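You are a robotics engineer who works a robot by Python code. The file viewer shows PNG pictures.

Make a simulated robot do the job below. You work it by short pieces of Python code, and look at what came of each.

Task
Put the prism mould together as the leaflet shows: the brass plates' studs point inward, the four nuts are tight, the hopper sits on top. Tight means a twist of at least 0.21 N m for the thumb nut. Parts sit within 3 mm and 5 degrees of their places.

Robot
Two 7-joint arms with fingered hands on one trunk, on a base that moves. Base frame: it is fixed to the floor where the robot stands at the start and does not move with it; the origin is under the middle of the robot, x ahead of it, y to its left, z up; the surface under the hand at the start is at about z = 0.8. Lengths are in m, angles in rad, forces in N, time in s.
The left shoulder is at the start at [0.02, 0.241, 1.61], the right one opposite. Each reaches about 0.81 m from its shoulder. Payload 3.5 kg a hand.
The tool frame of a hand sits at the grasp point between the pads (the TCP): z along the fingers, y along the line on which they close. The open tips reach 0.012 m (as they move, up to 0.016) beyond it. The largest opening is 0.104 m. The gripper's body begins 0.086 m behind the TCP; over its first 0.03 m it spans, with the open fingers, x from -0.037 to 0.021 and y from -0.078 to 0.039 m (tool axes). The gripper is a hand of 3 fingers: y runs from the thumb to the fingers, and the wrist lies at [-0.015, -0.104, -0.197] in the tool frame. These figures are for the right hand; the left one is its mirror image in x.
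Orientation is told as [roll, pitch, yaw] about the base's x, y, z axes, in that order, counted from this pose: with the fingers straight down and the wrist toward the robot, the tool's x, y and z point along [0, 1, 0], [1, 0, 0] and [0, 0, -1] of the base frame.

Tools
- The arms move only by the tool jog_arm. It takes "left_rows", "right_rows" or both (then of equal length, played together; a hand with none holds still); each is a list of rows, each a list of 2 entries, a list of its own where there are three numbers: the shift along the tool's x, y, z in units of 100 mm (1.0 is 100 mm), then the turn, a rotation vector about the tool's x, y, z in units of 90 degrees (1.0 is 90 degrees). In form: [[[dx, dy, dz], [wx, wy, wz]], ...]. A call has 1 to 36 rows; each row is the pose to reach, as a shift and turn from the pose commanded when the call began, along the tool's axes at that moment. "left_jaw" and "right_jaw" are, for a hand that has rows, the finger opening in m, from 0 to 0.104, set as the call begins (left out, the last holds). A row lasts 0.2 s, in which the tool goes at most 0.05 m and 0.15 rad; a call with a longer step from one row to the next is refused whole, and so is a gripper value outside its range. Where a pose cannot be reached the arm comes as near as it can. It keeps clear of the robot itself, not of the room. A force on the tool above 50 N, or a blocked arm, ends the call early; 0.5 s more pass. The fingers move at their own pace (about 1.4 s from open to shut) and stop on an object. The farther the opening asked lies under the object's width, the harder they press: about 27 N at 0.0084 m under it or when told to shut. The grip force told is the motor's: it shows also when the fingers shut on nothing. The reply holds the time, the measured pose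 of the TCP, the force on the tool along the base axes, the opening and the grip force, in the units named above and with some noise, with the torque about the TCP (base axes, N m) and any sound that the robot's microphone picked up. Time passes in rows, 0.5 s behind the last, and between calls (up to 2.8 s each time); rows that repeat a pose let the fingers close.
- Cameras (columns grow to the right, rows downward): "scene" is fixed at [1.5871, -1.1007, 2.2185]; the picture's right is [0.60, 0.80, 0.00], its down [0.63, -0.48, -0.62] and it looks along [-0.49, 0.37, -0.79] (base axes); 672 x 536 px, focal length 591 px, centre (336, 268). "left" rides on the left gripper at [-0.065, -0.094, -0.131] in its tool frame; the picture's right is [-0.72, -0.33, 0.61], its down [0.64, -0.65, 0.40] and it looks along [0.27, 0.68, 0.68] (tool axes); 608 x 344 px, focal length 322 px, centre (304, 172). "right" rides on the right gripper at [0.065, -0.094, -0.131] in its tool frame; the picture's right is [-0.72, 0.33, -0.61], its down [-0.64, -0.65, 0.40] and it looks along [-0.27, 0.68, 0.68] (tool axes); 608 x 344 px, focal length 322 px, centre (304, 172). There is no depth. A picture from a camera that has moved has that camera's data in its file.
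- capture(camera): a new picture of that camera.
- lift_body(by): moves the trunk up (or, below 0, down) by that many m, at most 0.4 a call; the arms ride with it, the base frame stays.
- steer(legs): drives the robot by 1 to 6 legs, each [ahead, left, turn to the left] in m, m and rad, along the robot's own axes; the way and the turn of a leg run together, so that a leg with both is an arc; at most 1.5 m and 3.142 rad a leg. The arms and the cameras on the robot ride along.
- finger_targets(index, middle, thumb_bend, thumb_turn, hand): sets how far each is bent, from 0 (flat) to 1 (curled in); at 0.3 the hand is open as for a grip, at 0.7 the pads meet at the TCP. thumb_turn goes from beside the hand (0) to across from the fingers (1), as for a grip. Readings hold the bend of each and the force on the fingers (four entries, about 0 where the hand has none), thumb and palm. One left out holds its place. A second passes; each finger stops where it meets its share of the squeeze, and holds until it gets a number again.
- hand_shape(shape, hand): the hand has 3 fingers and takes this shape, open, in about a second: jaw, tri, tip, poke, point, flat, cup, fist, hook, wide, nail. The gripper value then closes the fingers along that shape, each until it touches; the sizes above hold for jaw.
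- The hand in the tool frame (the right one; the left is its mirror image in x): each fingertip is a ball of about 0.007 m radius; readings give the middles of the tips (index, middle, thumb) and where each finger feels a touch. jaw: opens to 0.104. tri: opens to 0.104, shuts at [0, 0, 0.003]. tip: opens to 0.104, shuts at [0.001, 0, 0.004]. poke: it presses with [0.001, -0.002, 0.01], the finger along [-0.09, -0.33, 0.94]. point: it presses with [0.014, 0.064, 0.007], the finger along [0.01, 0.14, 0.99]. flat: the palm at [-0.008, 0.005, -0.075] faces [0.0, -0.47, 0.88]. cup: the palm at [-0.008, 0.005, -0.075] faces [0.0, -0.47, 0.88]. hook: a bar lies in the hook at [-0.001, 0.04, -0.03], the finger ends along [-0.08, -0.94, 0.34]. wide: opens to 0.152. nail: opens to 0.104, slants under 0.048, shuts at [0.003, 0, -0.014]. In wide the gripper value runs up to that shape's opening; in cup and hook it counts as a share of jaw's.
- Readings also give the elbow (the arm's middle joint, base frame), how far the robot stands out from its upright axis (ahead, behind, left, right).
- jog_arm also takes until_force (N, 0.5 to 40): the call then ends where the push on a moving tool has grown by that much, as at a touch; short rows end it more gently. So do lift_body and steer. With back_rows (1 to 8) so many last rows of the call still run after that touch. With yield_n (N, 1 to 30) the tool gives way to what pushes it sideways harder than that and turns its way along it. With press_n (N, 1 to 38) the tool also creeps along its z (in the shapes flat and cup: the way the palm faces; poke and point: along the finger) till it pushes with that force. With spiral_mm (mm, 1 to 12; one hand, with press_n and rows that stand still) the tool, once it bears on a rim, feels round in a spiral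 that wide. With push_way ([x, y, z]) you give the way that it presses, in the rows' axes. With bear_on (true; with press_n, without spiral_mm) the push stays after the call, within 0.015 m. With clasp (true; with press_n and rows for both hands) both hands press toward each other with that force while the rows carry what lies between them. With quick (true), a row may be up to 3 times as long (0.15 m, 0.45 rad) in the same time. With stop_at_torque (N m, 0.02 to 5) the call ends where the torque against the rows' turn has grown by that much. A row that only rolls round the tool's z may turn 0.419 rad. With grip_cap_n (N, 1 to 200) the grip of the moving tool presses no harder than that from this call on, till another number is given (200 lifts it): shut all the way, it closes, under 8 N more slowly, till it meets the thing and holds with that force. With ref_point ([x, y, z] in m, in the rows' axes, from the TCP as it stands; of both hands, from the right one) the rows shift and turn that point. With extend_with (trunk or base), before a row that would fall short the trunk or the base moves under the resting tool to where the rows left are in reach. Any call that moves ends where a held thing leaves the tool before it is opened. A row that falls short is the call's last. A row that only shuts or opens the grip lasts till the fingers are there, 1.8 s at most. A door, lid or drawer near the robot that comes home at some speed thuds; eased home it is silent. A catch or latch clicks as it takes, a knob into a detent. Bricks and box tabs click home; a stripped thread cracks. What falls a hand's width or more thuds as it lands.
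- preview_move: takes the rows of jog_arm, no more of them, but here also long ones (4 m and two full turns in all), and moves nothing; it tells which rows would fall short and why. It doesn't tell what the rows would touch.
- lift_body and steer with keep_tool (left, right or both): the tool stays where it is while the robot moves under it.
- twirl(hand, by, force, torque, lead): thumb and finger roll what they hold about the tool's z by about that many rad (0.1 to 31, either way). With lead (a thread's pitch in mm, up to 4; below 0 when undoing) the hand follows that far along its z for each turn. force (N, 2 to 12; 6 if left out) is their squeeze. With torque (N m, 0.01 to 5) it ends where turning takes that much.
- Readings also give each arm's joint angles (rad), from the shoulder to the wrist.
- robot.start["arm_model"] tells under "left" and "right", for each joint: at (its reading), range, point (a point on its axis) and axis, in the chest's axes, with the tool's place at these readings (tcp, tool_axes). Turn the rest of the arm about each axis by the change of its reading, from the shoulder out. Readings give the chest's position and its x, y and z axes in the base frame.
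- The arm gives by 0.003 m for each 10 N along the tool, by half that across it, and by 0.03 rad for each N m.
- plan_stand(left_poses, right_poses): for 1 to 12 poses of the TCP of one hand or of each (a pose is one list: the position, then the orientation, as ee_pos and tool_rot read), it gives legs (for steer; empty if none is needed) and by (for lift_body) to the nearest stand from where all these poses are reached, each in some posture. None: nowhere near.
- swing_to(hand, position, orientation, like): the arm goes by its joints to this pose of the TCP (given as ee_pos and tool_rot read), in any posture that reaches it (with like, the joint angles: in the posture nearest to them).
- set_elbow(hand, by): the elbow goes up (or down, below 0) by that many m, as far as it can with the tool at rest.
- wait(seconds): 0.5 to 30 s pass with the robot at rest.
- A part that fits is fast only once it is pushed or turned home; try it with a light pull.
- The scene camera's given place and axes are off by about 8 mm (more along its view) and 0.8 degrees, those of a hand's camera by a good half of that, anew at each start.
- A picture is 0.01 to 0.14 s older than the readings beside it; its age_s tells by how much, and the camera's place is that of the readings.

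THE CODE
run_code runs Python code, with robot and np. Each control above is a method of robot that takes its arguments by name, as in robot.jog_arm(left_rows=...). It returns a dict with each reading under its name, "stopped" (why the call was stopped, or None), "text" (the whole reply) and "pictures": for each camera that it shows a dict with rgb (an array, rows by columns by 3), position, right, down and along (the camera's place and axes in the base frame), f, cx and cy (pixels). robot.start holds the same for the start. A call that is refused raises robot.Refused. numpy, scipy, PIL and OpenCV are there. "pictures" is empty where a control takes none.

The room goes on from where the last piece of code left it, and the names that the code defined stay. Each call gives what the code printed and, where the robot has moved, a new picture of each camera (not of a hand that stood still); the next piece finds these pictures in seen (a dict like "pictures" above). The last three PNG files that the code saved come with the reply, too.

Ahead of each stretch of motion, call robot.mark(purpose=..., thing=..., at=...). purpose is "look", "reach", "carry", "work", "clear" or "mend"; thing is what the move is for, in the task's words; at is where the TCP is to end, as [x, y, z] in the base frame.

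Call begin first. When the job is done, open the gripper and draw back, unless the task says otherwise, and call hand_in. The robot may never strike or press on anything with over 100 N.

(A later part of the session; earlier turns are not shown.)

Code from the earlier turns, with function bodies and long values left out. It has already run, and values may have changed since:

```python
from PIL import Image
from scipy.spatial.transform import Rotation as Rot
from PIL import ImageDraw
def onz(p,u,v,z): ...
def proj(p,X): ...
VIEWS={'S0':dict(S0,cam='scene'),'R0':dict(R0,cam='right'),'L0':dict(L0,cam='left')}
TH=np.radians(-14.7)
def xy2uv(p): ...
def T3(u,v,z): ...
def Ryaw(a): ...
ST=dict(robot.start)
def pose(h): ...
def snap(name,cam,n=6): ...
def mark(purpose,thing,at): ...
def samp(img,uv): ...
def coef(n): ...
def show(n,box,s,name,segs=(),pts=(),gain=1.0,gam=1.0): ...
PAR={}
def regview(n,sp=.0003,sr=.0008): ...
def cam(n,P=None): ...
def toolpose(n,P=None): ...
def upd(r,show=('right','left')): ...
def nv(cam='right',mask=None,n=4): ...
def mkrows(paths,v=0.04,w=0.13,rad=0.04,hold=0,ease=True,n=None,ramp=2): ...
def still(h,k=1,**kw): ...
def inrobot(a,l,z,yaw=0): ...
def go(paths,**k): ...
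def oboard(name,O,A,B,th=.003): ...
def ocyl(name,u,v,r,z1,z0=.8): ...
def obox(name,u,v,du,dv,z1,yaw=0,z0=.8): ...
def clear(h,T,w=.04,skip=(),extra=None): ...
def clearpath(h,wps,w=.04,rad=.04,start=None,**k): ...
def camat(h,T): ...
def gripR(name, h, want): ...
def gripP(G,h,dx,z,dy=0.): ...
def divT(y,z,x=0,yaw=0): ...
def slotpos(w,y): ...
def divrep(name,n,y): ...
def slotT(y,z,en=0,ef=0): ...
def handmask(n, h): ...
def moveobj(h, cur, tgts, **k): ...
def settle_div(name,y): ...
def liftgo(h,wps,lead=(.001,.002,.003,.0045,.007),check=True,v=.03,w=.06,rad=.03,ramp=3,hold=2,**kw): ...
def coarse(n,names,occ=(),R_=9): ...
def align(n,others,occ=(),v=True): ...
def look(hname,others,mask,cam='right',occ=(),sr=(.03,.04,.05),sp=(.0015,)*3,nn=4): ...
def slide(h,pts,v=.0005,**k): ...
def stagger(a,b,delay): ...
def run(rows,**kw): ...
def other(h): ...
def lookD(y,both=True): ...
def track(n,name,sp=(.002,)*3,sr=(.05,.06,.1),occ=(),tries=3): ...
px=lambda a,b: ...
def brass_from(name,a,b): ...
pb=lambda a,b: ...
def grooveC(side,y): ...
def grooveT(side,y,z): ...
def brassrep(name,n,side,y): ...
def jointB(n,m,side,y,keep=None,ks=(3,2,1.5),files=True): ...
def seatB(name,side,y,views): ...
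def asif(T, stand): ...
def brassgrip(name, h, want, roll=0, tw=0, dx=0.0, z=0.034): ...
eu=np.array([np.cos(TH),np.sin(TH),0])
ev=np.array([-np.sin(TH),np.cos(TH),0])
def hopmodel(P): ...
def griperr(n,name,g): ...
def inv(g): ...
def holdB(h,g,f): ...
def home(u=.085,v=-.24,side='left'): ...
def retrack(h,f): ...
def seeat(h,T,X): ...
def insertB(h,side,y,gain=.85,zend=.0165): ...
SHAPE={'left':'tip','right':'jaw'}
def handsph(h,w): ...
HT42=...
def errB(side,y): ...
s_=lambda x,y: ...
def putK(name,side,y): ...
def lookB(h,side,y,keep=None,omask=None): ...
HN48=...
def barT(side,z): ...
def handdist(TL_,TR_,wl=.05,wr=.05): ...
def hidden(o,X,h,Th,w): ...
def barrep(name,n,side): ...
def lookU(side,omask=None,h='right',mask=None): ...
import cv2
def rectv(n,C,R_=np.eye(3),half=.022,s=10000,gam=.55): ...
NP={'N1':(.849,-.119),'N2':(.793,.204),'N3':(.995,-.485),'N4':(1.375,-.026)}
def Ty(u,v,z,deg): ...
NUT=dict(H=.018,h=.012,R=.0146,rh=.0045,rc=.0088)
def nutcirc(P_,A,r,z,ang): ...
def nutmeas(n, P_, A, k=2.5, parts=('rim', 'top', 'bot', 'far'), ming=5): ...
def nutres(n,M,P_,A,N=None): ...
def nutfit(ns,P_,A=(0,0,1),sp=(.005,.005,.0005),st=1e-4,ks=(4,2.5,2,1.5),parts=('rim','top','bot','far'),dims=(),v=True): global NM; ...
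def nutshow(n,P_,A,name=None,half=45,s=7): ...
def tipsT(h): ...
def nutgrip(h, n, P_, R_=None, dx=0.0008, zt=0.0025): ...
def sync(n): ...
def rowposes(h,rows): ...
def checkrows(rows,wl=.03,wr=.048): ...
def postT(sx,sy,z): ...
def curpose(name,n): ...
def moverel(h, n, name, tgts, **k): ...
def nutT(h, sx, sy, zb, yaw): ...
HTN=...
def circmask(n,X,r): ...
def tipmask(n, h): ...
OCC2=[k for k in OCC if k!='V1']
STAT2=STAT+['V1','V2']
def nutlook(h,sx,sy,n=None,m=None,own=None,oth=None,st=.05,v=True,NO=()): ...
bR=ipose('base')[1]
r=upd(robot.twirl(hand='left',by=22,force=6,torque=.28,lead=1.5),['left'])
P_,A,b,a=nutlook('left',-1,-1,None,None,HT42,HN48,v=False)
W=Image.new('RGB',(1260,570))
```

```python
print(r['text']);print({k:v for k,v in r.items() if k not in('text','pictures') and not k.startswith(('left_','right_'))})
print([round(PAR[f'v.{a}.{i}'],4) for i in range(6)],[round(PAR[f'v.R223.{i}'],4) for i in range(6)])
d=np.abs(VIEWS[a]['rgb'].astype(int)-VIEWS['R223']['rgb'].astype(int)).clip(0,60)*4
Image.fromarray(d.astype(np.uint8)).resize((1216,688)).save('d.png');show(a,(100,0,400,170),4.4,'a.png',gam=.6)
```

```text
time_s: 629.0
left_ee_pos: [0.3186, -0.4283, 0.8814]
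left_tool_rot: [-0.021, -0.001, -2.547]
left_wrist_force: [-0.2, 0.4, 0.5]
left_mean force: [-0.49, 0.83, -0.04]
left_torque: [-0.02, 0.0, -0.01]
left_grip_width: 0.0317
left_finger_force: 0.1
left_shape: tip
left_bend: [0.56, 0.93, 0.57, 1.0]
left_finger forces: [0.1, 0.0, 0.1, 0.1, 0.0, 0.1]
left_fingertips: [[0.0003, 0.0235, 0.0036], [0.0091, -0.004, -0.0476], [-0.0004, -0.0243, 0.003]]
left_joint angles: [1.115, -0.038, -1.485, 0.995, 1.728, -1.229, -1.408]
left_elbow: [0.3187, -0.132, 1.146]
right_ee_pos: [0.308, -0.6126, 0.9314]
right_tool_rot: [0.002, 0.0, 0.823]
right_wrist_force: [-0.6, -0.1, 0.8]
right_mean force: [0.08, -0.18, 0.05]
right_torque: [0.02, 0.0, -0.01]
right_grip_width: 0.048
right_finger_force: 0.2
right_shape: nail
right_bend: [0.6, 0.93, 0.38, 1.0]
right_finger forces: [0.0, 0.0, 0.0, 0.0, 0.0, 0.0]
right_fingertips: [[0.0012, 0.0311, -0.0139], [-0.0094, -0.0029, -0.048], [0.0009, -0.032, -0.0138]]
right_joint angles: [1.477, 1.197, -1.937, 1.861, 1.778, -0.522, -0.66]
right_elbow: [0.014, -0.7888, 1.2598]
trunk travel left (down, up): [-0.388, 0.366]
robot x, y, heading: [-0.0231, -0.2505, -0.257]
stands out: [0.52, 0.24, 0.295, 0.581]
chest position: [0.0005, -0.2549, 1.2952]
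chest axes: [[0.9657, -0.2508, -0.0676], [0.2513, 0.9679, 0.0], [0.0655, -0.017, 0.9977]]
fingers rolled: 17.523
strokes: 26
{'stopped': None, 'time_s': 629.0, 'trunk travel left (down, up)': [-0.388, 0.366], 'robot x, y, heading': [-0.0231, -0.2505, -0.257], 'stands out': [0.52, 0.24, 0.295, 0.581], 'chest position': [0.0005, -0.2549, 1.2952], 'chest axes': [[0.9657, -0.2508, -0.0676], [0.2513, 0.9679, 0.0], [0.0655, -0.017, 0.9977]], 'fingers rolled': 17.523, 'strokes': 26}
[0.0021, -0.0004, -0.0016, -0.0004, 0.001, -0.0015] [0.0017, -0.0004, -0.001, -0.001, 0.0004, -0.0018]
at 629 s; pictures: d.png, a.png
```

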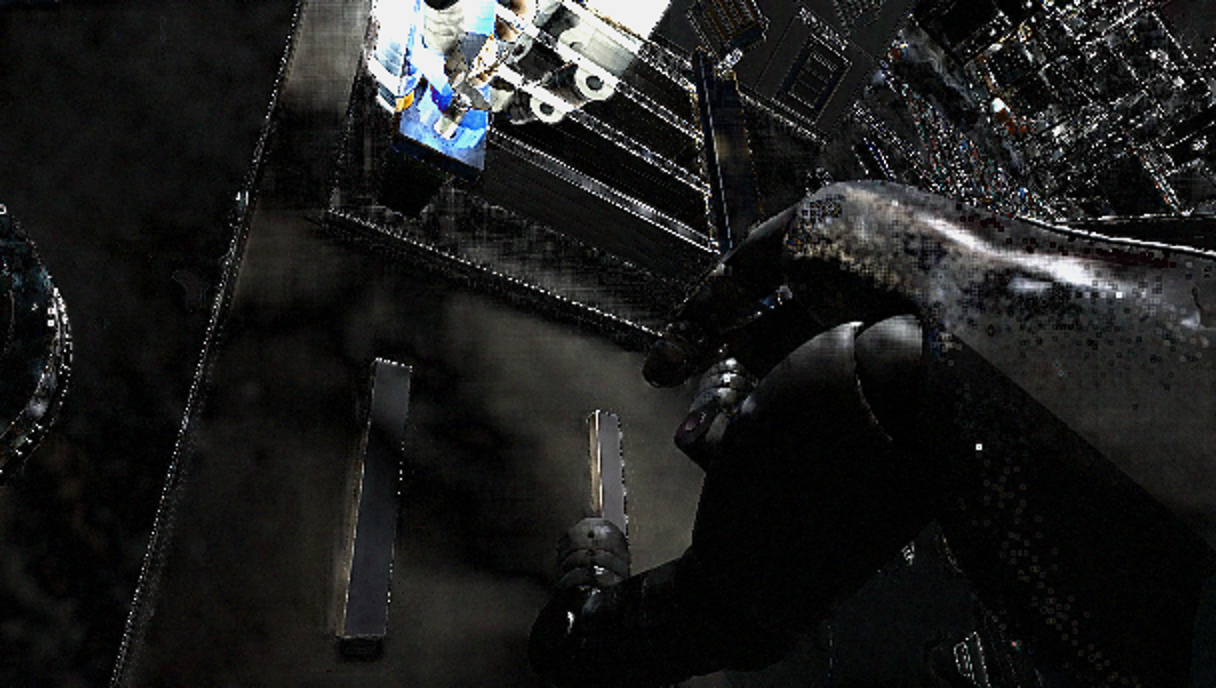

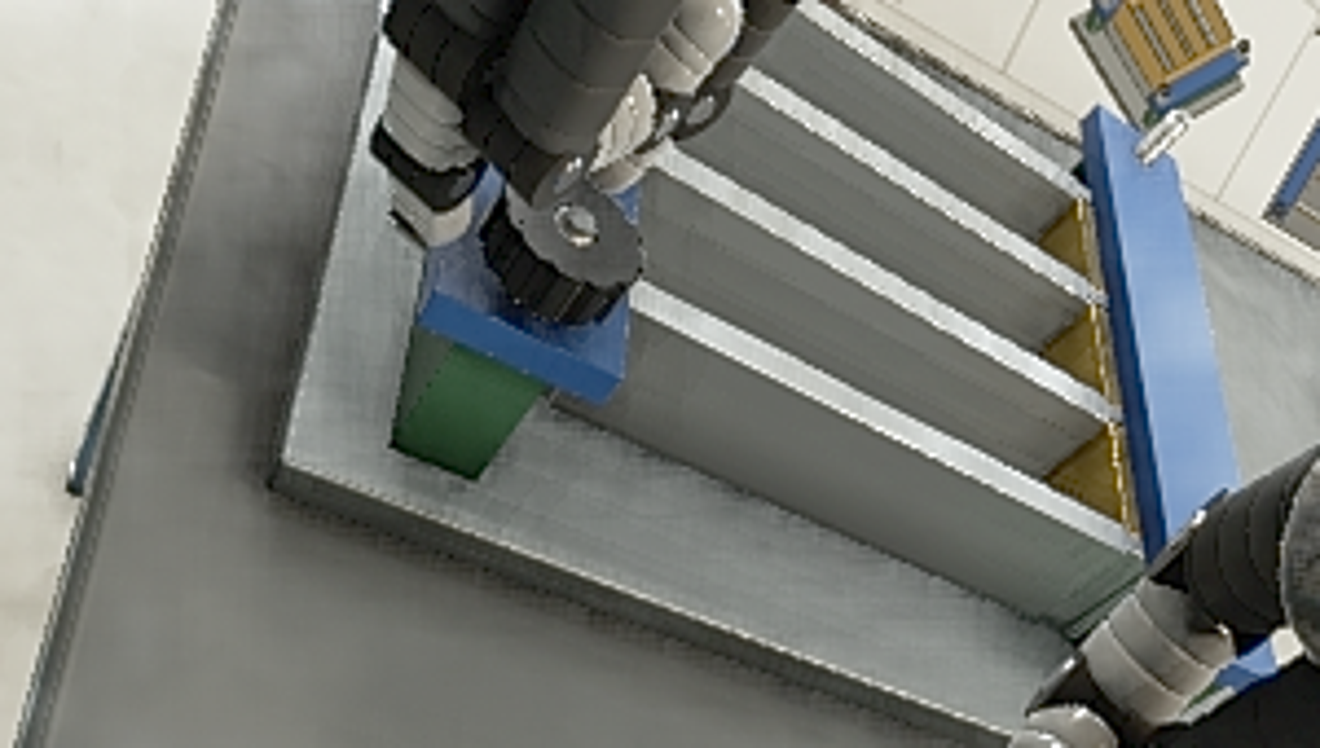

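```python
VIEWS[a]['mask']=HN48+[[(205,0),(265,0),(262,22),(246,44),(235,42),(228,48),(214,46),(200,60),(183,50),(180,20)]]
X=postT(-1,-1,.068);P_,A=nutfit([a],X,sp=(.0002,.0002,.002),parts=('top','bot','far'));print((bR.T@(P_-postT(-1,-1,0))*1000).round(2))
tp,tR=pose('left');print('nut in tool',(tR.T@(P_-tp)*1000).round(1));nutshow(a,P_,A,'n.png',half=35,s=12)
print(np.array(robot.start['arm_model']['left']['joints'][0]['range']) if 'joints' in robot.start['arm_model']['left'] else robot.start['arm_model']['left'])
```

```text
nut [('R232', {'top': 27, 'bot': 30, 'far': 19}, 0.29)] sd mm [0.17 0.21 0.25] {}
[-0.19  0.11 68.79]
nut in tool [15.9  2.1 -1.2]
{'at': [0.10978, 0.12409, -1.13324, 1.86314, -0.43197, -1.51687, 1.11457], 'range': [[-1.15192, 2.96706], [-0.40143, 2.56563], [-2.56563, 2.56563], [0.03491, 2.51327], [-2.86234, 2.86234], [-2.00713, 2.00713], [-3.00197, 3.00197]], 'point': [[0.02, 0.1735, 0.0], [0.02, 0.2405, 0.0], [0.0298, 0.2517, -0.0892], [0.0653, 0.252, -0.2993], [0.106, 0.1681, -0.3072], [0.1787, -0.0016, -0.2652], [0.2118, -0.0016, -0.3091]], 'axis': [[0.0, -1.0, 0.0], [0.994, 0.0, 0.1096], [-0.1088, -0.1238, 0.9863], [-0.8946, -0.4204, -0.1514], [-0.3837, 0.8964, -0.2221], [-0.7165, -0.4407, -0.5407], [-0.6024, 0.0001, 0.7982]], 'slides': [False, False, False, False, False, False, False], 'tcp': [0.2832, -0.0167, -0.4624], 'tool_axes': [[0.0, 1.0, -0.0001], [1.0, 0.0, 0.0007], [0.0007, -0.0001, -1.0]]}
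at 629 s; pictures: n.png
```

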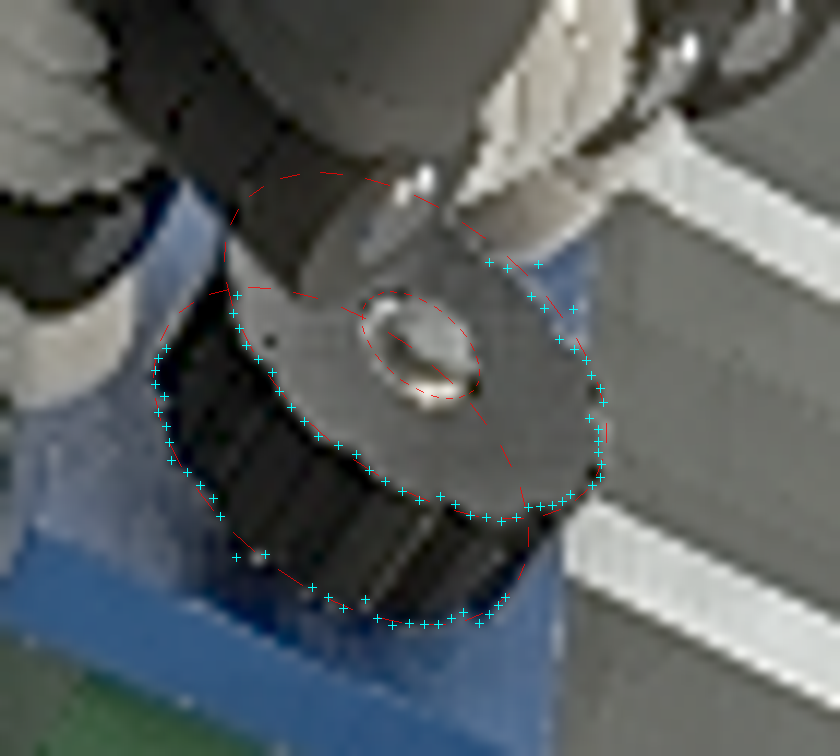

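```python
p0,R0=pose('left');Xn=postT(-1,-1,.0685)
Rg=Ryaw(TH+np.radians(-8));Rm=Ryaw(TH+np.radians(-70))
w=[(p0+[0,0,.022],R0),(Xn+[0,0,.026],Rm),(Xn+[0,0,.024],Rg)]
mark('mend','thumb nut',Xn)
r=go({'left':w},v=.012,w=.14,rad=.008)
r=upd(robot.hand_shape(shape='tri',hand='left'),['left']);SHAPE['left']='jaw';print(ST['left_fingertips'],ST['left_bend'])
```

```text
t=633.3 stopped=None
 left: pos [ 0.325  -0.4434  0.9049] uv [ 0.4269 -0.3464] rpy° [ -0.34  -0.06 -22.86] F [-0.5, 0.6, 0.2] T [-0.03, 0.03, 0.02] w 0.0319 gf 0.1 ff [0.0, 0.0, 0.1, 0.1, 0.1, 0.1]
 extra {"left joints allow a turn about the tool's z of": [2.618, -0.524]}
t=634.2 stopped=None
 left: pos [ 0.3251 -0.4434  0.9049] uv [ 0.427  -0.3464] rpy° [ -0.34  -0.06 -22.98] F [-1.0, -0.2, 0.5] T [0.01, -0.01, -0.01] w 0.0957 gf 0.1 ff [0.0, 0.0, 0.2, 0.0, 0.0, 0.0]
[[-0.0084, 0.0586, 0.0032], [0.0094, 0.0544, 0.0052], [-0.0003, -0.0592, 0.0015]] [0.32, 0.33, 0.33, 0.98]
at 634 s; pictures: scene, left
```

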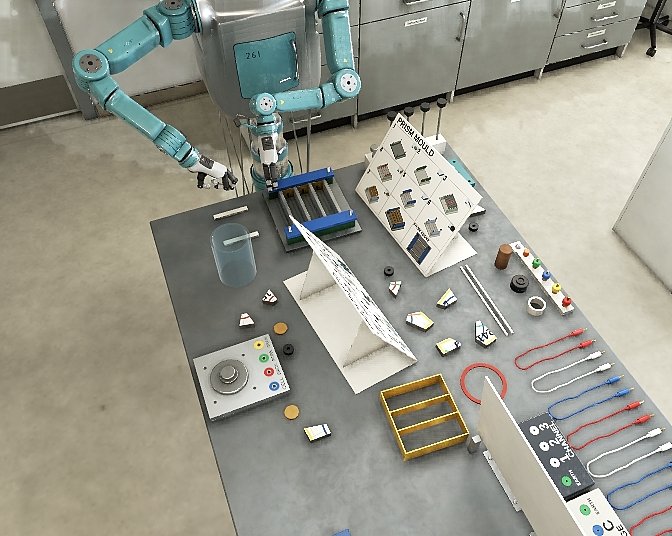

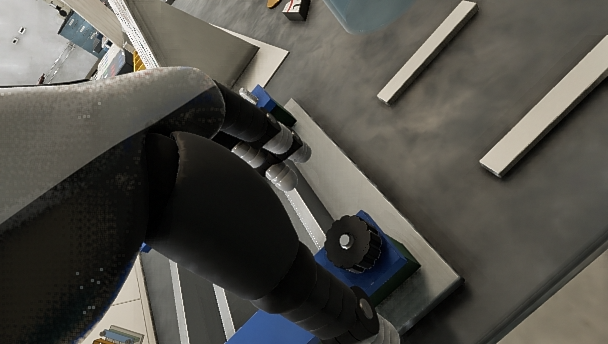

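```python
HTRI=[[(0,82),(195,64),(226,88),(290,125),(314,150),(312,165),(298,190),(280,195),(300,240),(345,285),(375,295),(400,330),(400,344),(0,344)]]
b=nv('left',HTRI+circmask('R232',Xn,.0001));VIEWS[b]['mask']=HTRI+circmask(b,Xn-[0,0,.006],.016);align(b,STAT2,OCC2)
VIEWS[b]['mask']=HTRI;P_,A=nutfit([b],Xn,sp=(.0002,.0002,.002),parts=('top','bot','far'));print((bR.T@(P_-postT(-1,-1,0))*1000).round(2))
tp,tR=toolpose(b);print('in tool',(tR.T@(Xn-tp)*1000).round(2),'reading',(pose('left')[1].T@(Xn-pose('left')[0])*1000).round(2))
p0,R0=pose('left');Rg=Ryaw(TH+np.radians(-8));Tg=(p0+(Xn-tp)-Rg@np.array([.0018,.001,-.0025]),Rg)
r=go({'left':[Tg]},v=.006,hold=2,left_jaw=.044,until_force=4)
print(ST['left_fingertips'])
r=still('left',4,left_jaw=0,grip_cap_n=24);print(ST['left_fingertips'])
```

```text
L233:base n10 med0.67 out3 | L233:W1 n5 med0.23 out0 | L233:W2 n6 med0.49 out0 | L233:P4 n6 med0.56 out0 | L233:V1 n6 med0.44 out0 | L233:V2 n10 med0.55 out0
nut [('L233', {'top': 25, 'bot': 23, 'far': 39}, 0.44)] sd mm [0.24 0.09 0.39] {}
[ 0.21  0.25 68.06]
in tool [ 0.57 -0.51 23.64] reading [ 1.    0.53 22.93]
t=636.4 stopped=None
 left: pos [ 0.3224 -0.4445  0.8803] uv [ 0.4246 -0.3481] rpy° [  0.11  -0.11 -22.98] F [-0.2, 0.0, 0.2] T [0.01, -0.01, 0.01] w 0.044 gf 0.2 ff [0.0, 0.0, 0.1, 0.0, 0.0, 0.0]
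 extra {'left_mean force': [0.36, -0.13, -0.28], 'right_mean force': [-0.13, 0.34, 0.14], "left joints allow a turn about the tool's z of": [2.443, -0.524]}
[[-0.0093, 0.0286, 0.0037], [0.0087, 0.03, 0.0038], [0.0004, -0.0287, 0.0032]]
t=638.9 stopped=None
 left: pos [ 0.3226 -0.4439  0.8788] uv [ 0.4247 -0.3475] rpy° [  0.29  -0.29 -22.98] F [0.1, -1.9, 0.1] T [-0.01, 0.0, -0.06] w 0.0205 gf 23.4 ff [9.9, 11.4, 0.0, 0.0, 20.4, 0.0]
 extra {'left_mean force': [0.72, -0.88, -0.03], 'left_touch': [[-0.0054, 0.0119, 0.0037], [0.0076, 0.0145, 0.0022], [0.0001, -0.0129, 0.0026]], 'right_mean force': [-0.07, 0.04, 0.1], "left joints allow a turn about the tool's z of": [2.443, -0.524]}
[[-0.0084, 0.0152, 0.0041], [0.0074, 0.0208, 0.0034], [0.0003, -0.0171, 0.0015]]
at 639 s; pictures: scene, left
```

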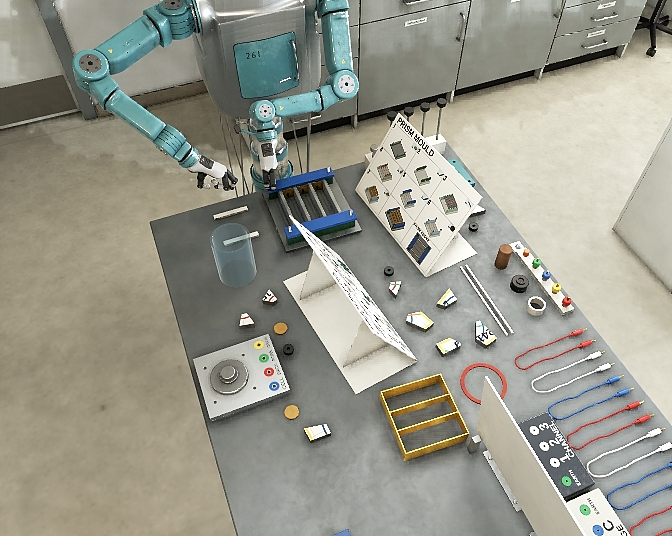

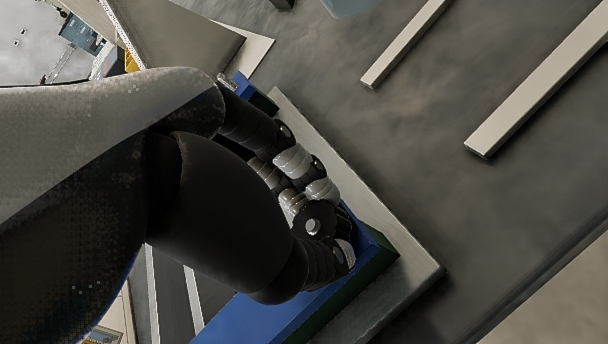

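```python
def circ3(h):
    T=np.array([t for t in ST[h+'_touch']],float)[:,:2];A_=2*(T[1:]-T[0]);c=np.linalg.solve(A_,(T[1:]**2).sum(1)-(T[0]**2).sum());return c,np.linalg.norm(T[0]-c)
def turn(h,c,step,n,tq,hold=0):
    y0=ST[h+'_tool_rot'][2]
    rows=[[[0,0,0],[0,0,step*(i+1)/(np.pi/2)]] for i in range(n)];rows+=[rows[-1]]*hold
    r=upd(robot.jog_arm(**{h+'_rows':rows},ref_point=[float(c[0]),float(c[1]),0.],stop_at_torque=tq),[h])
    print('turned',round(y0-ST[h+'_tool_rot'][2],3),'tips',ST[h+'_fingertips'],[ (k,v) for k,v in r.items() if 'sound' in k or 'hear' in k]);return r
c3,r3=circ3('left');print(c3,r3)
mark('work','thumb nut',pose('left')[0])
r=turn('left',c3,.02,30,.2)
b=nv('left',[]);show(b,(250,160,400,300),6,'b.png',gam=.5)
```

```text
[0.0036 0.0009] 0.014207047598949234
t=643.5 stopped=stopped in row 16 (left hand): the torque grew by the amount asked; the commanded pose is now the measured one
 left: pos [ 0.3233 -0.4447  0.8779] uv [ 0.4256 -0.3481] rpy° [  0.06  -0.34 -38.33] F [-1.1, 0.3, 0.0] T [-0.01, -0.03, 0.19] w 0.0192 gf 23.6 ff [9.0, 12.8, 0.0, 0.0, 23.4, 0.0]
 extra {'left_touch': [[-0.0061, 0.0116, 0.0042], [0.0094, 0.0144, 0.0025], [-0.0014, -0.0127, 0.0022]], "left joints allow a turn about the tool's z of": [2.269, -0.873], 'stopped in row 16 (left hand)': 'the torque grew by the amount asked; the commanded pose is now the measured one'}
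turned 0.268 tips [[-0.0084, 0.0152, 0.0041], [0.01, 0.0176, 0.0028], [-0.0022, -0.0172, 0.0015]] []
at 644 s; pictures: scene, left, b.png
```

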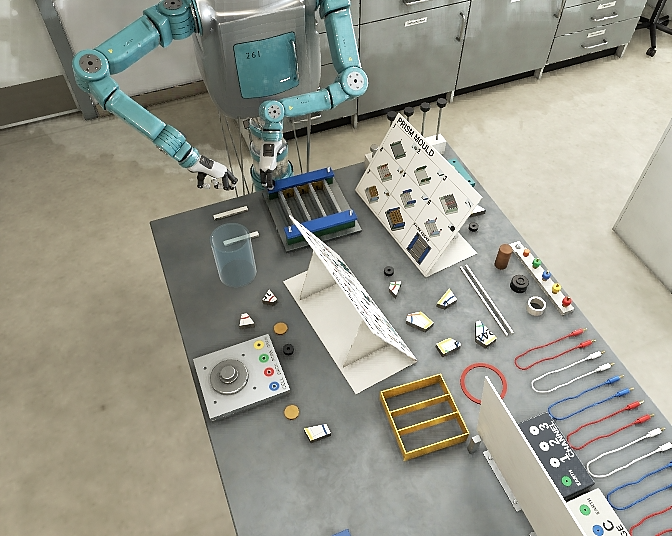

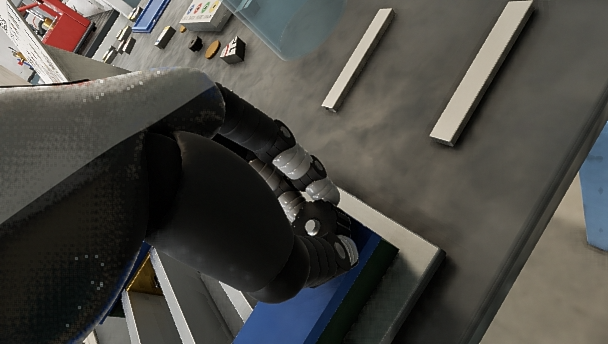

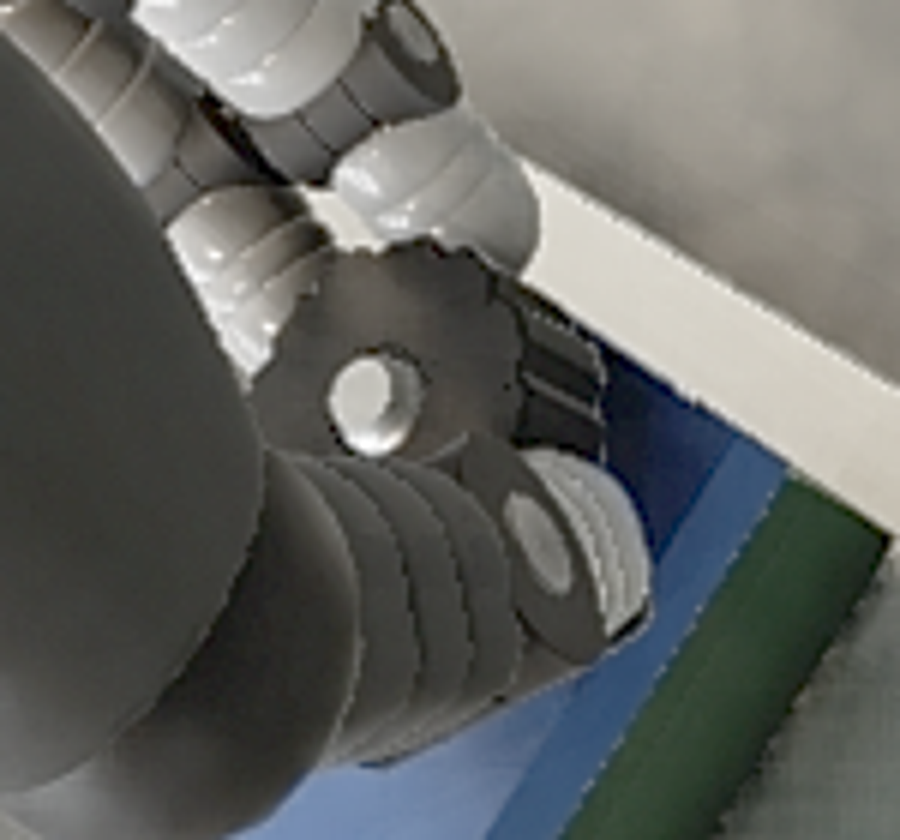

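```python
def unroll(n,Xt,span=60):
    c=cam(n);w=c['position']-Xt;a0=np.arctan2(w[1],w[0]);ang=a0+np.radians(np.arange(-span,span,.5));zs=np.linspace(.002,-.014,65)
    X=Xt+np.stack([NUT['R']*np.cos(ang)[None,:]+0*zs[:,None],NUT['R']*np.sin(ang)[None,:]+0*zs[:,None],zs[:,None]+0*ang[None,:]],-1)
    I=samp(coef(n),proj(c,X));return (np.clip(I/255,0,1)**.45*255).astype(np.uint8)
def rview(h='right',mask=None):
    m=nv(h,mask or HN48,8);VIEWS[m]['mask']=(mask or HN48)+handmask(m,other(h))+circmask(m,Xn-[0,0,.006],.016);align(m,STAT2,OCC2,v=False);return m
a2=rview()
def stackun(ns,name='u.png'):
    I=np.vstack([unroll(n,Xn) for n in ns]);Image.fromarray(I).resize((I.shape[1]*4,I.shape[0]*3),Image.BICUBIC).save(name)
stackun(['R232',a2])
```

```text
at 644 s; pictures: u.png
```

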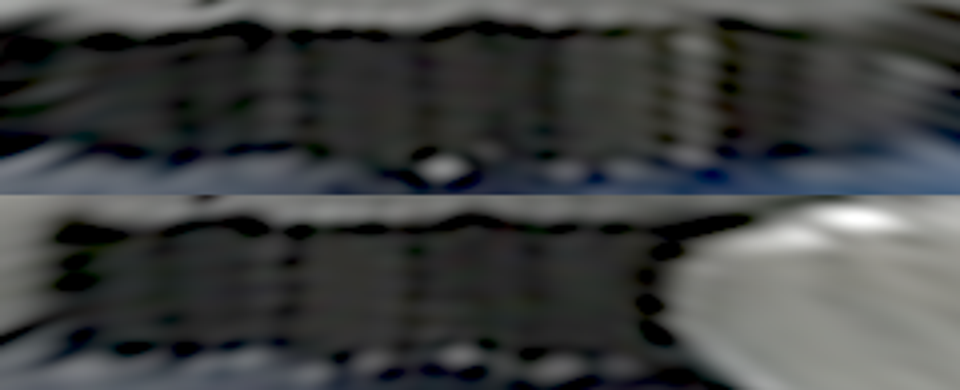

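```python
c3,r3=circ3('left');print(c3,r3)
r=turn('left',c3,.015,24,.075)
a3=rview();stackun(['R232',a2,a3])
```

```text
[0.0038 0.0009] 0.014587491048739071
t=645.0 stopped=stopped in row 3 (left hand): the torque grew by the amount asked; the commanded pose is now the measured one
 left: pos [ 0.3215 -0.4457  0.8796] uv [ 0.4241 -0.3495] rpy° [  0.17  -0.46 -40.05] F [-1.6, -1.9, 0.0] T [-0.01, -0.01, 0.26] w 0.019 gf 23.9 ff [8.7, 13.1, 0.0, 0.0, 23.1, 0.1]
 extra {'left_touch': [[-0.0059, 0.011, 0.0035], [0.0088, 0.014, 0.0031], [0.0, -0.0124, 0.002]], "left joints allow a turn about the tool's z of": [2.269, -0.873], 'stopped in row 3 (left hand)': 'the torque grew by the amount asked; the commanded pose is now the measured one'}
turned 0.03 tips [[-0.0093, 0.0143, 0.0036], [0.01, 0.0176, 0.0028], [-0.0018, -0.0168, 0.0016]] []
at 645 s; pictures: scene, u.png
```

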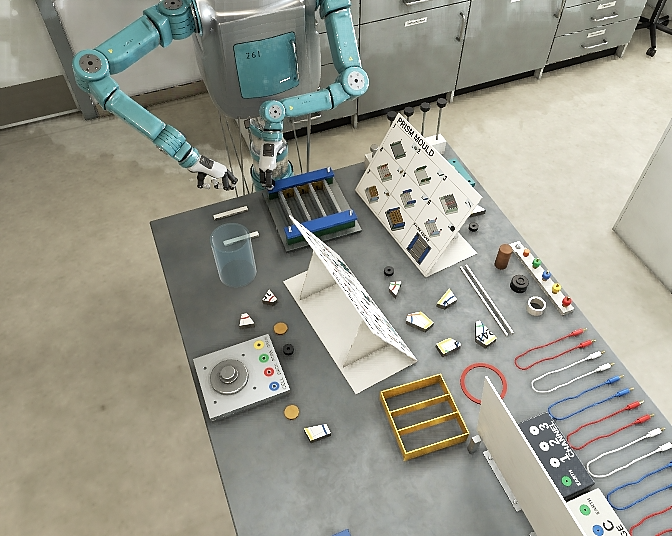

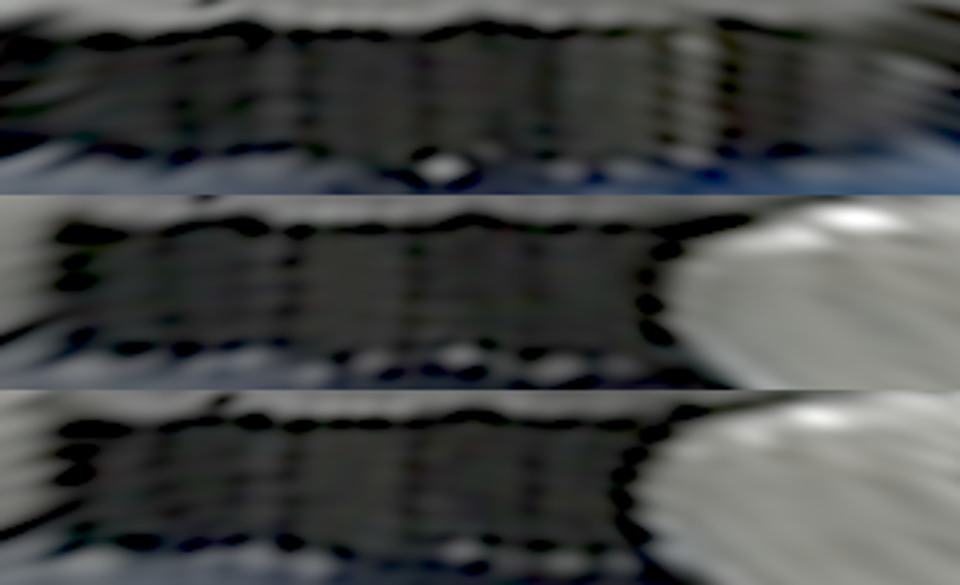

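```python
r=turn('left',c3,.012,12,.05)
def torq(h,k=2):
    L=[]
    for i in range(k):
        r=upd(robot.wait(seconds=.5),[]);L.append(r[h+'_torque'][2])
    print('torque z',L,'mean force',r[h+'_mean force']);return np.mean(L)
torq('left')
a4=rview();stackun(['R232',a2,a3,a4])
```

```text
t=646.4 stopped=stopped in row 5 (left hand): the torque grew by the amount asked; the commanded pose is now the measured one
 left: pos [ 0.3218 -0.4462  0.8794] uv [ 0.4245 -0.3499] rpy° [ -0.06  -0.46 -41.88] F [-1.9, -1.6, 0.1] T [0.01, -0.03, 0.28] w 0.0185 gf 24.2 ff [8.3, 13.6, 0.1, 0.1, 23.1, 0.0]
 extra {'left_touch': [[-0.0062, 0.0105, 0.0044], [0.0089, 0.0139, 0.0037], [0.001, -0.0126, 0.0022]], "left joints allow a turn about the tool's z of": [2.094, -0.873], 'stopped in row 5 (left hand)': 'the torque grew by the amount asked; the commanded pose is now the measured one'}
turned 0.032 tips [[-0.0088, 0.0137, 0.0039], [0.0094, 0.018, 0.0047], [-0.0006, -0.0171, 0.0022]] []
t=646.9 stopped=None
 extra {'left_mean force': [-1.38, -1.52, 0.08], 'left_touch': [[-0.0067, 0.0104, 0.0041], [0.0087, 0.0139, 0.0035], [0.0005, -0.0115, 0.0022]], 'right_mean force': [0.03, 0.54, 0.36]}
t=647.4 stopped=None
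 extra {'left_mean force': [-1.25, -1.56, 0.2], 'left_touch': [[-0.0062, 0.0098, 0.0038], [0.009, 0.0135, 0.0029], [0.0007, -0.012, 0.0019]], 'right_mean force': [-0.32, 0.4, -0.08]}
torque z [0.33, 0.29] mean force [-1.25, -1.56, 0.2]
at 647 s; pictures: scene, u.png
```

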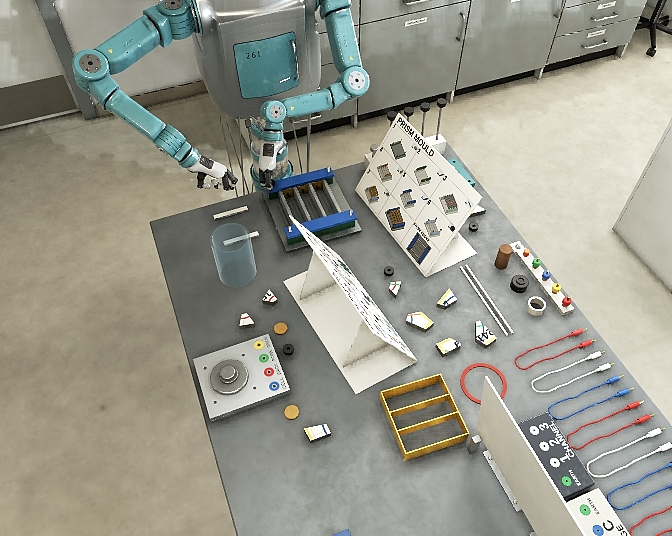

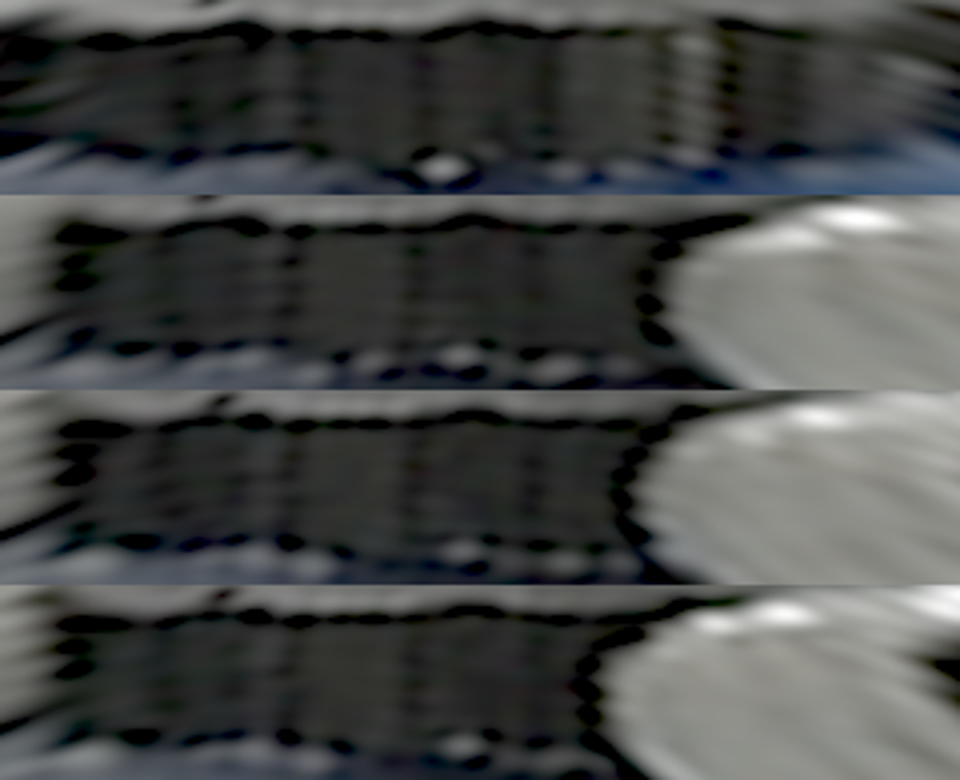

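```python
def topview(n,u0,u1,v0,v1,z=.8,s=2000,gam=.8):
    c=cam(n);us=np.arange(u1,u0,-1/s);vs=np.arange(v1,v0,-1/s);X=T3(0,0,z)+us[:,None,None]*np.r_[eu[:2],0]+vs[None,:,None]*np.r_[ev[:2],0]
    uv=proj(c,X.reshape(-1,3)).reshape(len(us),len(vs),2).astype(np.float32)-.5
    a=cv2.remap(VIEWS[n]['rgb'],uv[...,0],uv[...,1],cv2.INTER_CUBIC);I=Image.fromarray(((a/255.)**gam*255).astype(np.uint8));D=ImageDraw.Draw(I,'RGBA')
    for u in np.arange(np.ceil(u0*20)/20,u1,.05):D.line([(0,(u1-u)*s),(I.size[0],(u1-u)*s)],fill=(255,255,0,70));D.text((2,(u1-u)*s),f'u{u:.2f}',fill=(255,0,0,255))
    for v in np.arange(np.ceil(v0*20)/20,v1,.05):D.line([((v1-v)*s,0),((v1-v)*s,I.size[1])],fill=(255,255,0,70));D.text(((v1-v)*s,2),f'v{v:.2f}',fill=(255,0,0,255))
    return I
snap('S3','scene',8);regview('S3')
topview('S3',.6,1.1,-.25,.35,.81).save('t.png')
show('R124',(0,0,608,344),2,'a.png',gam=.8);show('R208',(0,0,608,344),2,'b.png',gam=.8)
```

```text
at 647 s; pictures: t.png, a.png, b.png
```

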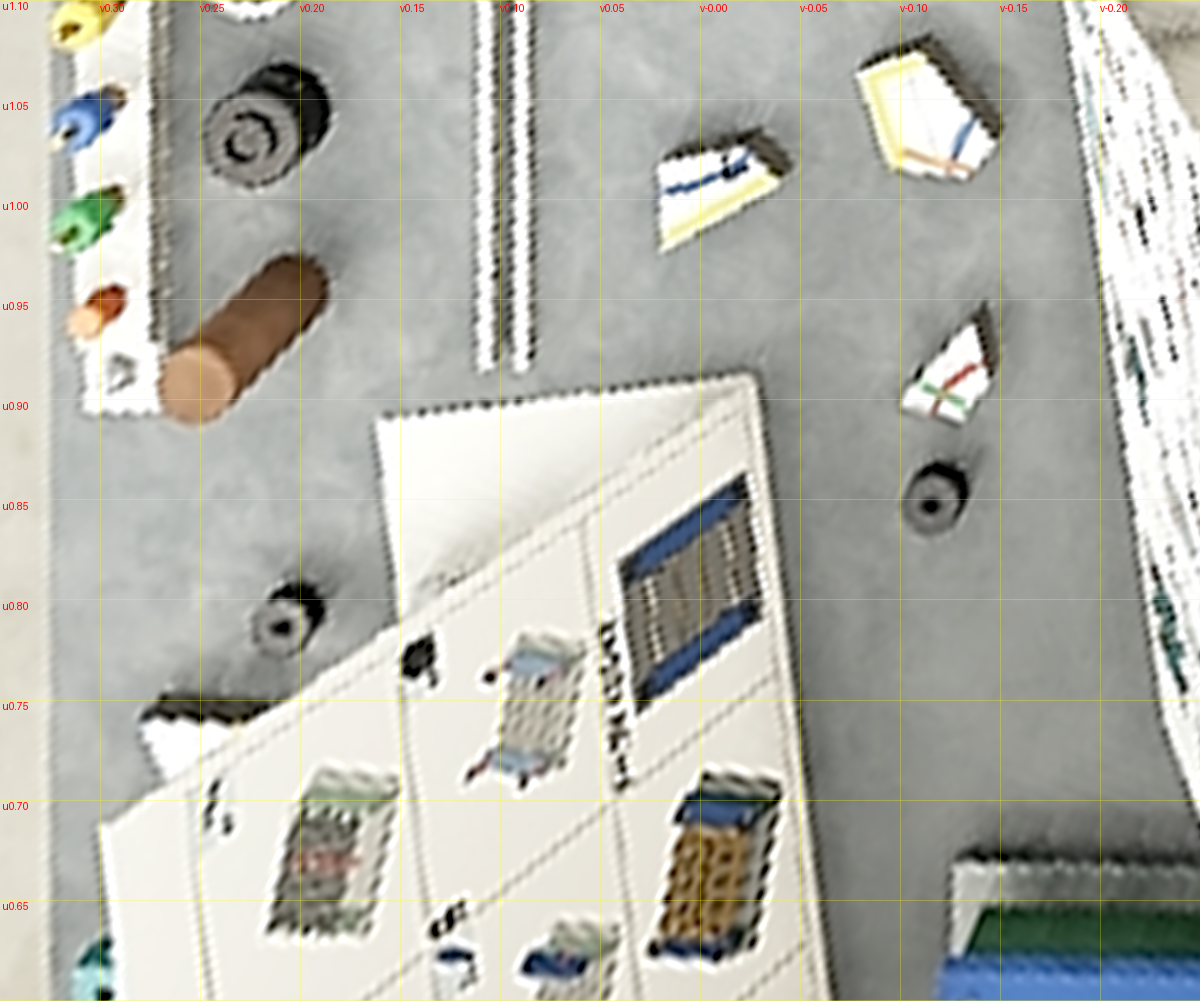

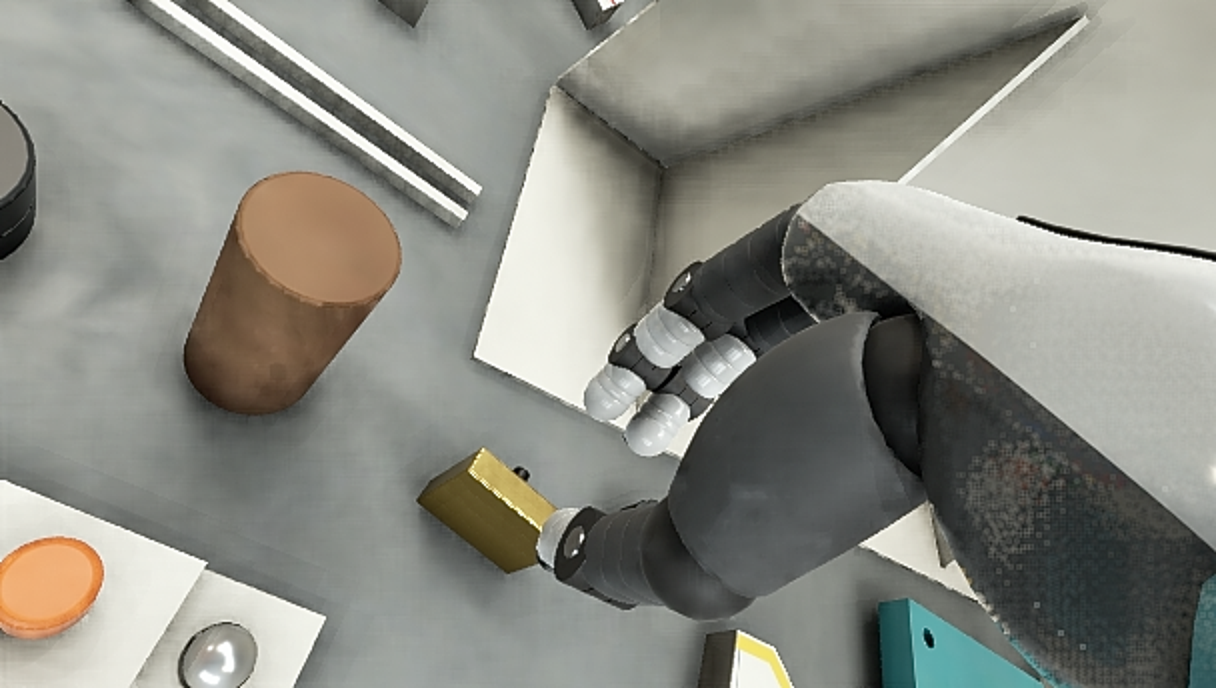

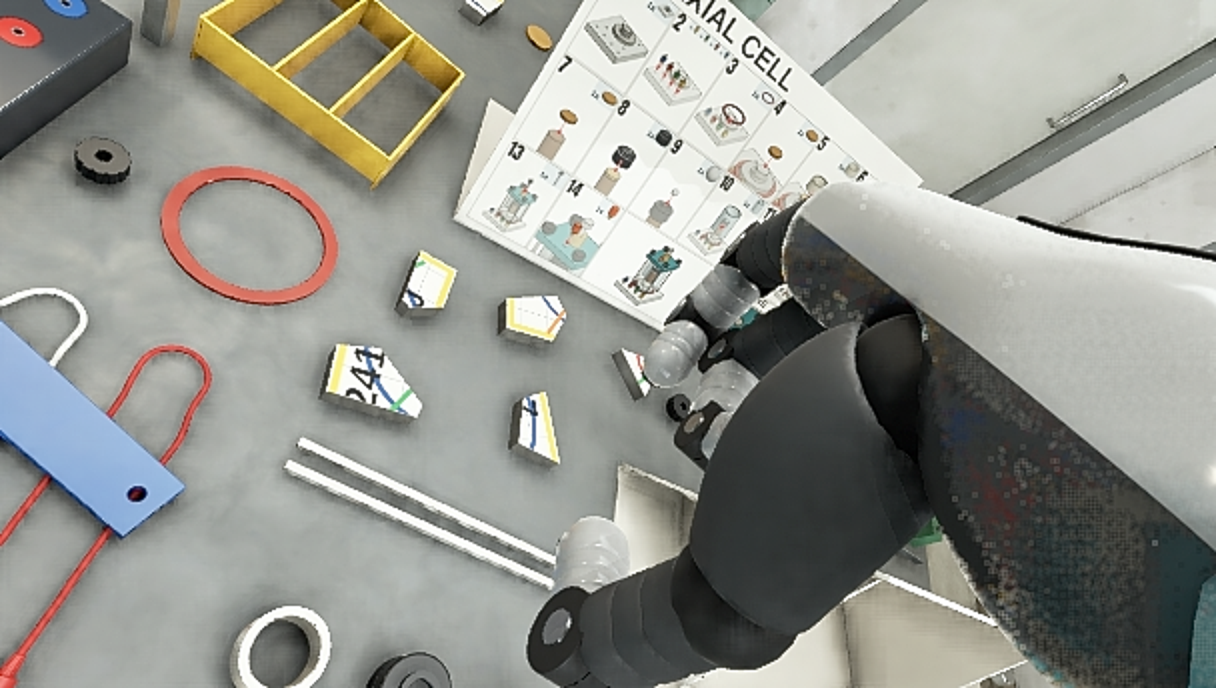

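```python
obox('shard1',.917,-.124,.06,.05,.815);obox('shard2',.722,.245,.06,.075,.815);obox('leaffoot',.69,.05,.42,.19,.804,yaw=6)
c=cam('S3')
for nm,p in {'N1':(.8465,-.1155),'N2':(.7865,.209)}.items():
    uv=proj(c,T3(*p,.81));NP[nm]=tuple(xy2uv(onz(c,*uv,.818)));print(nm,np.round(NP[nm],4))
SHAPE['left']='tip';SHAPE['right']='tip'
for y in(-115,-125,-135,-145):print(y,clear('left',Ty(*NP['N1'],.8155,y),.044))
for y in(-70,-85,-100):print(y,clear('right',Ty(*NP['N2'],.8155,y),.044))
for stand in[(.95,.585,-125),(.90,.585,-130),(1.0,.585,-135),(.95,.585,-138)]:
    print('==',stand)
    for yaw in(-120,-135):
        t=robot.preview_move(left_rows=[[(pose('left')[1].T@(p-pose('left')[0])/.1).tolist(),(Rot.from_matrix(pose('left')[1].T@R).as_rotvec()/(np.pi/2)).tolist()] for p,R in[inrobot(.44,.21,1.135)]+[asif(Ty(*NP['N1'],z,yaw),stand) for z in(1.0,.8155)]])['text'];print('L',yaw,t.split('\n')[0][:200])
    for yaw in(-90,):
        t=robot.preview_move(right_rows=[[(pose('right')[1].T@(p-pose('right')[0])/.1).tolist(),(Rot.from_matrix(pose('right')[1].T@R).as_rotvec()/(np.pi/2)).tolist()] for p,R in[inrobot(.44,-.17,1.135)]+[asif(Ty(*NP['N2'],z,yaw),stand) for z in(1.0,.8155)]])['text'];print('R',yaw,t.split('\n')[0][:200])
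```

```text
N1 [ 0.852  -0.1186]
N2 [0.7924 0.204 ]
-115 [(0.0122, 'gus1', 18), (0.0162, 'shard1', 10), (0.0233, 'leaf1', 18)]
-125 [(0.0113, 'shard1', 10), (0.0243, 'leaf1', 18), (0.0244, 'gus1', 18)]
-135 [(0.007, 'shard1', 10), (0.0283, 'leaf1', 18), (0.0407, 'gus1', 18)]
-145 [(0.0037, 'shard1', 10), (0.0353, 'leaf1', 18), (0.0577, 'gus1', 18)]
-70 [(0.0135, 'leaffoot', 0), (0.018, 'gus1', 4), (0.0217, 'shard2', 11)]
-85 [(0.0127, 'leaffoot', 0), (0.0138, 'gus1', 4), (0.0303, 'shard2', 10)]
-100 [(0.0138, 'leaffoot', 0), (0.0151, 'gus1', 4), (0.0363, 'shard2', 3)]
== (0.95, 0.585, -125)
L -120 every row is in reach
L -135 every row is in reach
R -90 right hand would fall short: row 3 (row 3: the arm would meet the other arm; short by 0.157 m and 0.0 rad; the last pose is in reach with the trunk moved by 0.05 m; with extend_with the robot looks fo
== (0.9, 0.585, -130)
L -120 every row is in reach
L -135 every row is in reach
R -90 right hand would fall short: row 2, 3 (row 2: the arm would meet the other arm; short by 0.021 m and 0.035 rad; the last pose is in reach with the trunk moved by -0.25 m; with extend_with the robot lo
== (1.0, 0.585, -135)
L -120 every row is in reach
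L -135 every row is in reach
R -90 right hand would fall short: row 3 (row 3: the arm would meet the other arm; short by 0.154 m and 0.0 rad; the last pose is in reach with the trunk moved by -0.15 m; with extend_with the robot looks f
== (0.95, 0.585, -138)
L -120 every row is in reach
L -135 every row is in reach
R -90 right hand would fall short: row 3 (row 3: the arm would meet the other arm; short by 0.153 m and 0.0 rad; the last pose is in reach with the trunk moved by -0.25 m; with extend_with the robot looks f
at 647 s; pictures: scene
```

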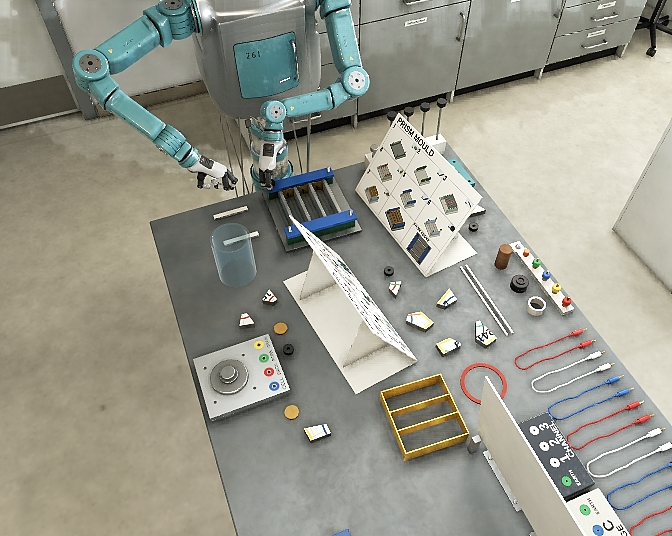

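```python
SHAPE['left']='jaw';SHAPE['right']='nail'
ocyl('nut-1-1',*xy2uv(Xn),.015,.882,.863)
DL=inrobot(.44,.21,1.135);DR=inrobot(.44,-.17,1.135)
mark('clear','thumb nut',DL[0])
r=still('left',3,left_jaw=.048)
pL,RL=pose('left');p0,R0=pose('right')
rows=stagger(mkrows({'left':[(pL+[0,0,.07],RL),(T3(.45,-.16,1.09),Ryaw(TH+np.radians(-8))),DL]},rad=.04),mkrows({'right':[(T3(.46,-.50,1.04),Ryaw(TH+np.radians(35))),DR]},rad=.05),2);checkrows(rows,.048,.048)
r=run(rows)
for h in('left','right'):
    r=upd(robot.hand_shape(shape='tip',hand=h),[h]);SHAPE[h]='tip'
def pv(h,Ts):
    p0,R0=pose(h);t=robot.preview_move(**{h+'_rows':[[(R0.T@(p-p0)/.1).tolist(),(Rot.from_matrix(R0.T@R).as_rotvec()/(np.pi/2)).tolist()] for p,R in Ts]})['text'];return t.split('\n')[0][:260]
for stand in[(.95,.585,-125),(.90,.585,-125),(1.0,.585,-130)]:
    print('==',stand)
    print('L',pv('left',[asif(Ty(*NP['N1'],z,-130),stand) for z in(1.0,.8155)]))
    for yaw in(-75,-95):print('R',yaw,pv('right',[asif(Ty(*NP['N2'],z,yaw),stand) for z in(1.0,.8155)]))
```

```text
t=649.2 stopped=None
 left: pos [ 0.3222 -0.4458  0.8795] uv [ 0.4248 -0.3494] rpy° [  0.06  -0.52 -42.23] F [-0.2, 0.8, -0.5] T [-0.04, -0.02, -0.02] w 0.0471 gf 0.1 ff [0.0, 0.0, 0.0, 0.0, 0.0, 0.0]
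 extra {'left_mean force': [-0.52, -0.63, 0.14], 'right_mean force': [0.17, -0.2, 0.01], "left joints allow a turn about the tool's z of": [2.094, -0.873]}
13 rows; hands apart 0.078 left (0.0121, 'nut-1-1', 1) right (0.1289, 'nut-1-1', 2)
t=652.2 stopped=None
 left: pos [ 0.4555 -0.1588  1.1351] uv [ 0.4809 -0.038 ] rpy° [ -0.29  -0.11 -14.95] F [-0.5, -0.2, 0.8] T [0.03, 0.02, -0.02] w 0.0471 gf 0.2 ff [0.0, 0.0, 0.0, 0.0, 0.0, 0.1]
 right: pos [ 0.3603 -0.5293  1.1348] uv [ 0.4828 -0.4205] rpy° [  0.23   0.   -14.9 ] F [0.0, -0.2, -0.4] T [0.0, 0.01, 0.01] w 0.048 gf 0.0 ff [0.0, 0.1, 0.0, 0.0, 0.0, 0.0]
 extra {"left joints allow a turn about the tool's z of": [3.84, -1.92], "right joints allow a turn about the tool's z of": [2.269, -4.014]}
t=653.1 stopped=None
 left: pos [ 0.4554 -0.1591  1.135 ] uv [ 0.4809 -0.0383] rpy° [ -0.17  -0.11 -14.84] F [-0.3, -0.8, 1.1] T [-0.01, 0.0, 0.04] w 0.0928 gf 0.0 ff [0.0, 0.0, 0.1, 0.0, 0.0, 0.0]
t=654.0 stopped=None
 right: pos [ 0.3601 -0.5293  1.1347] uv [ 0.4826 -0.4206] rpy° [  0.23   0.   -14.78] F [0.3, -0.2, -0.7] T [0.0, 0.03, 0.0] w 0.0944 gf 0.1 ff [0.0, 0.0, 0.1, 0.0, 0.1, 0.0]
== (0.95, 0.585, -125)
L every row is in reach
R -75 every row is in reach
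R -95 every row is in reach
== (0.9, 0.585, -125)
L every row is in reach
R -75 every row is in reach
R -95 every row is in reach
== (1.0, 0.585, -130)
L every row is in reach
R -75 every row is in reach
R -95 every row is in reach
at 654 s; pictures: scene, right, left
```

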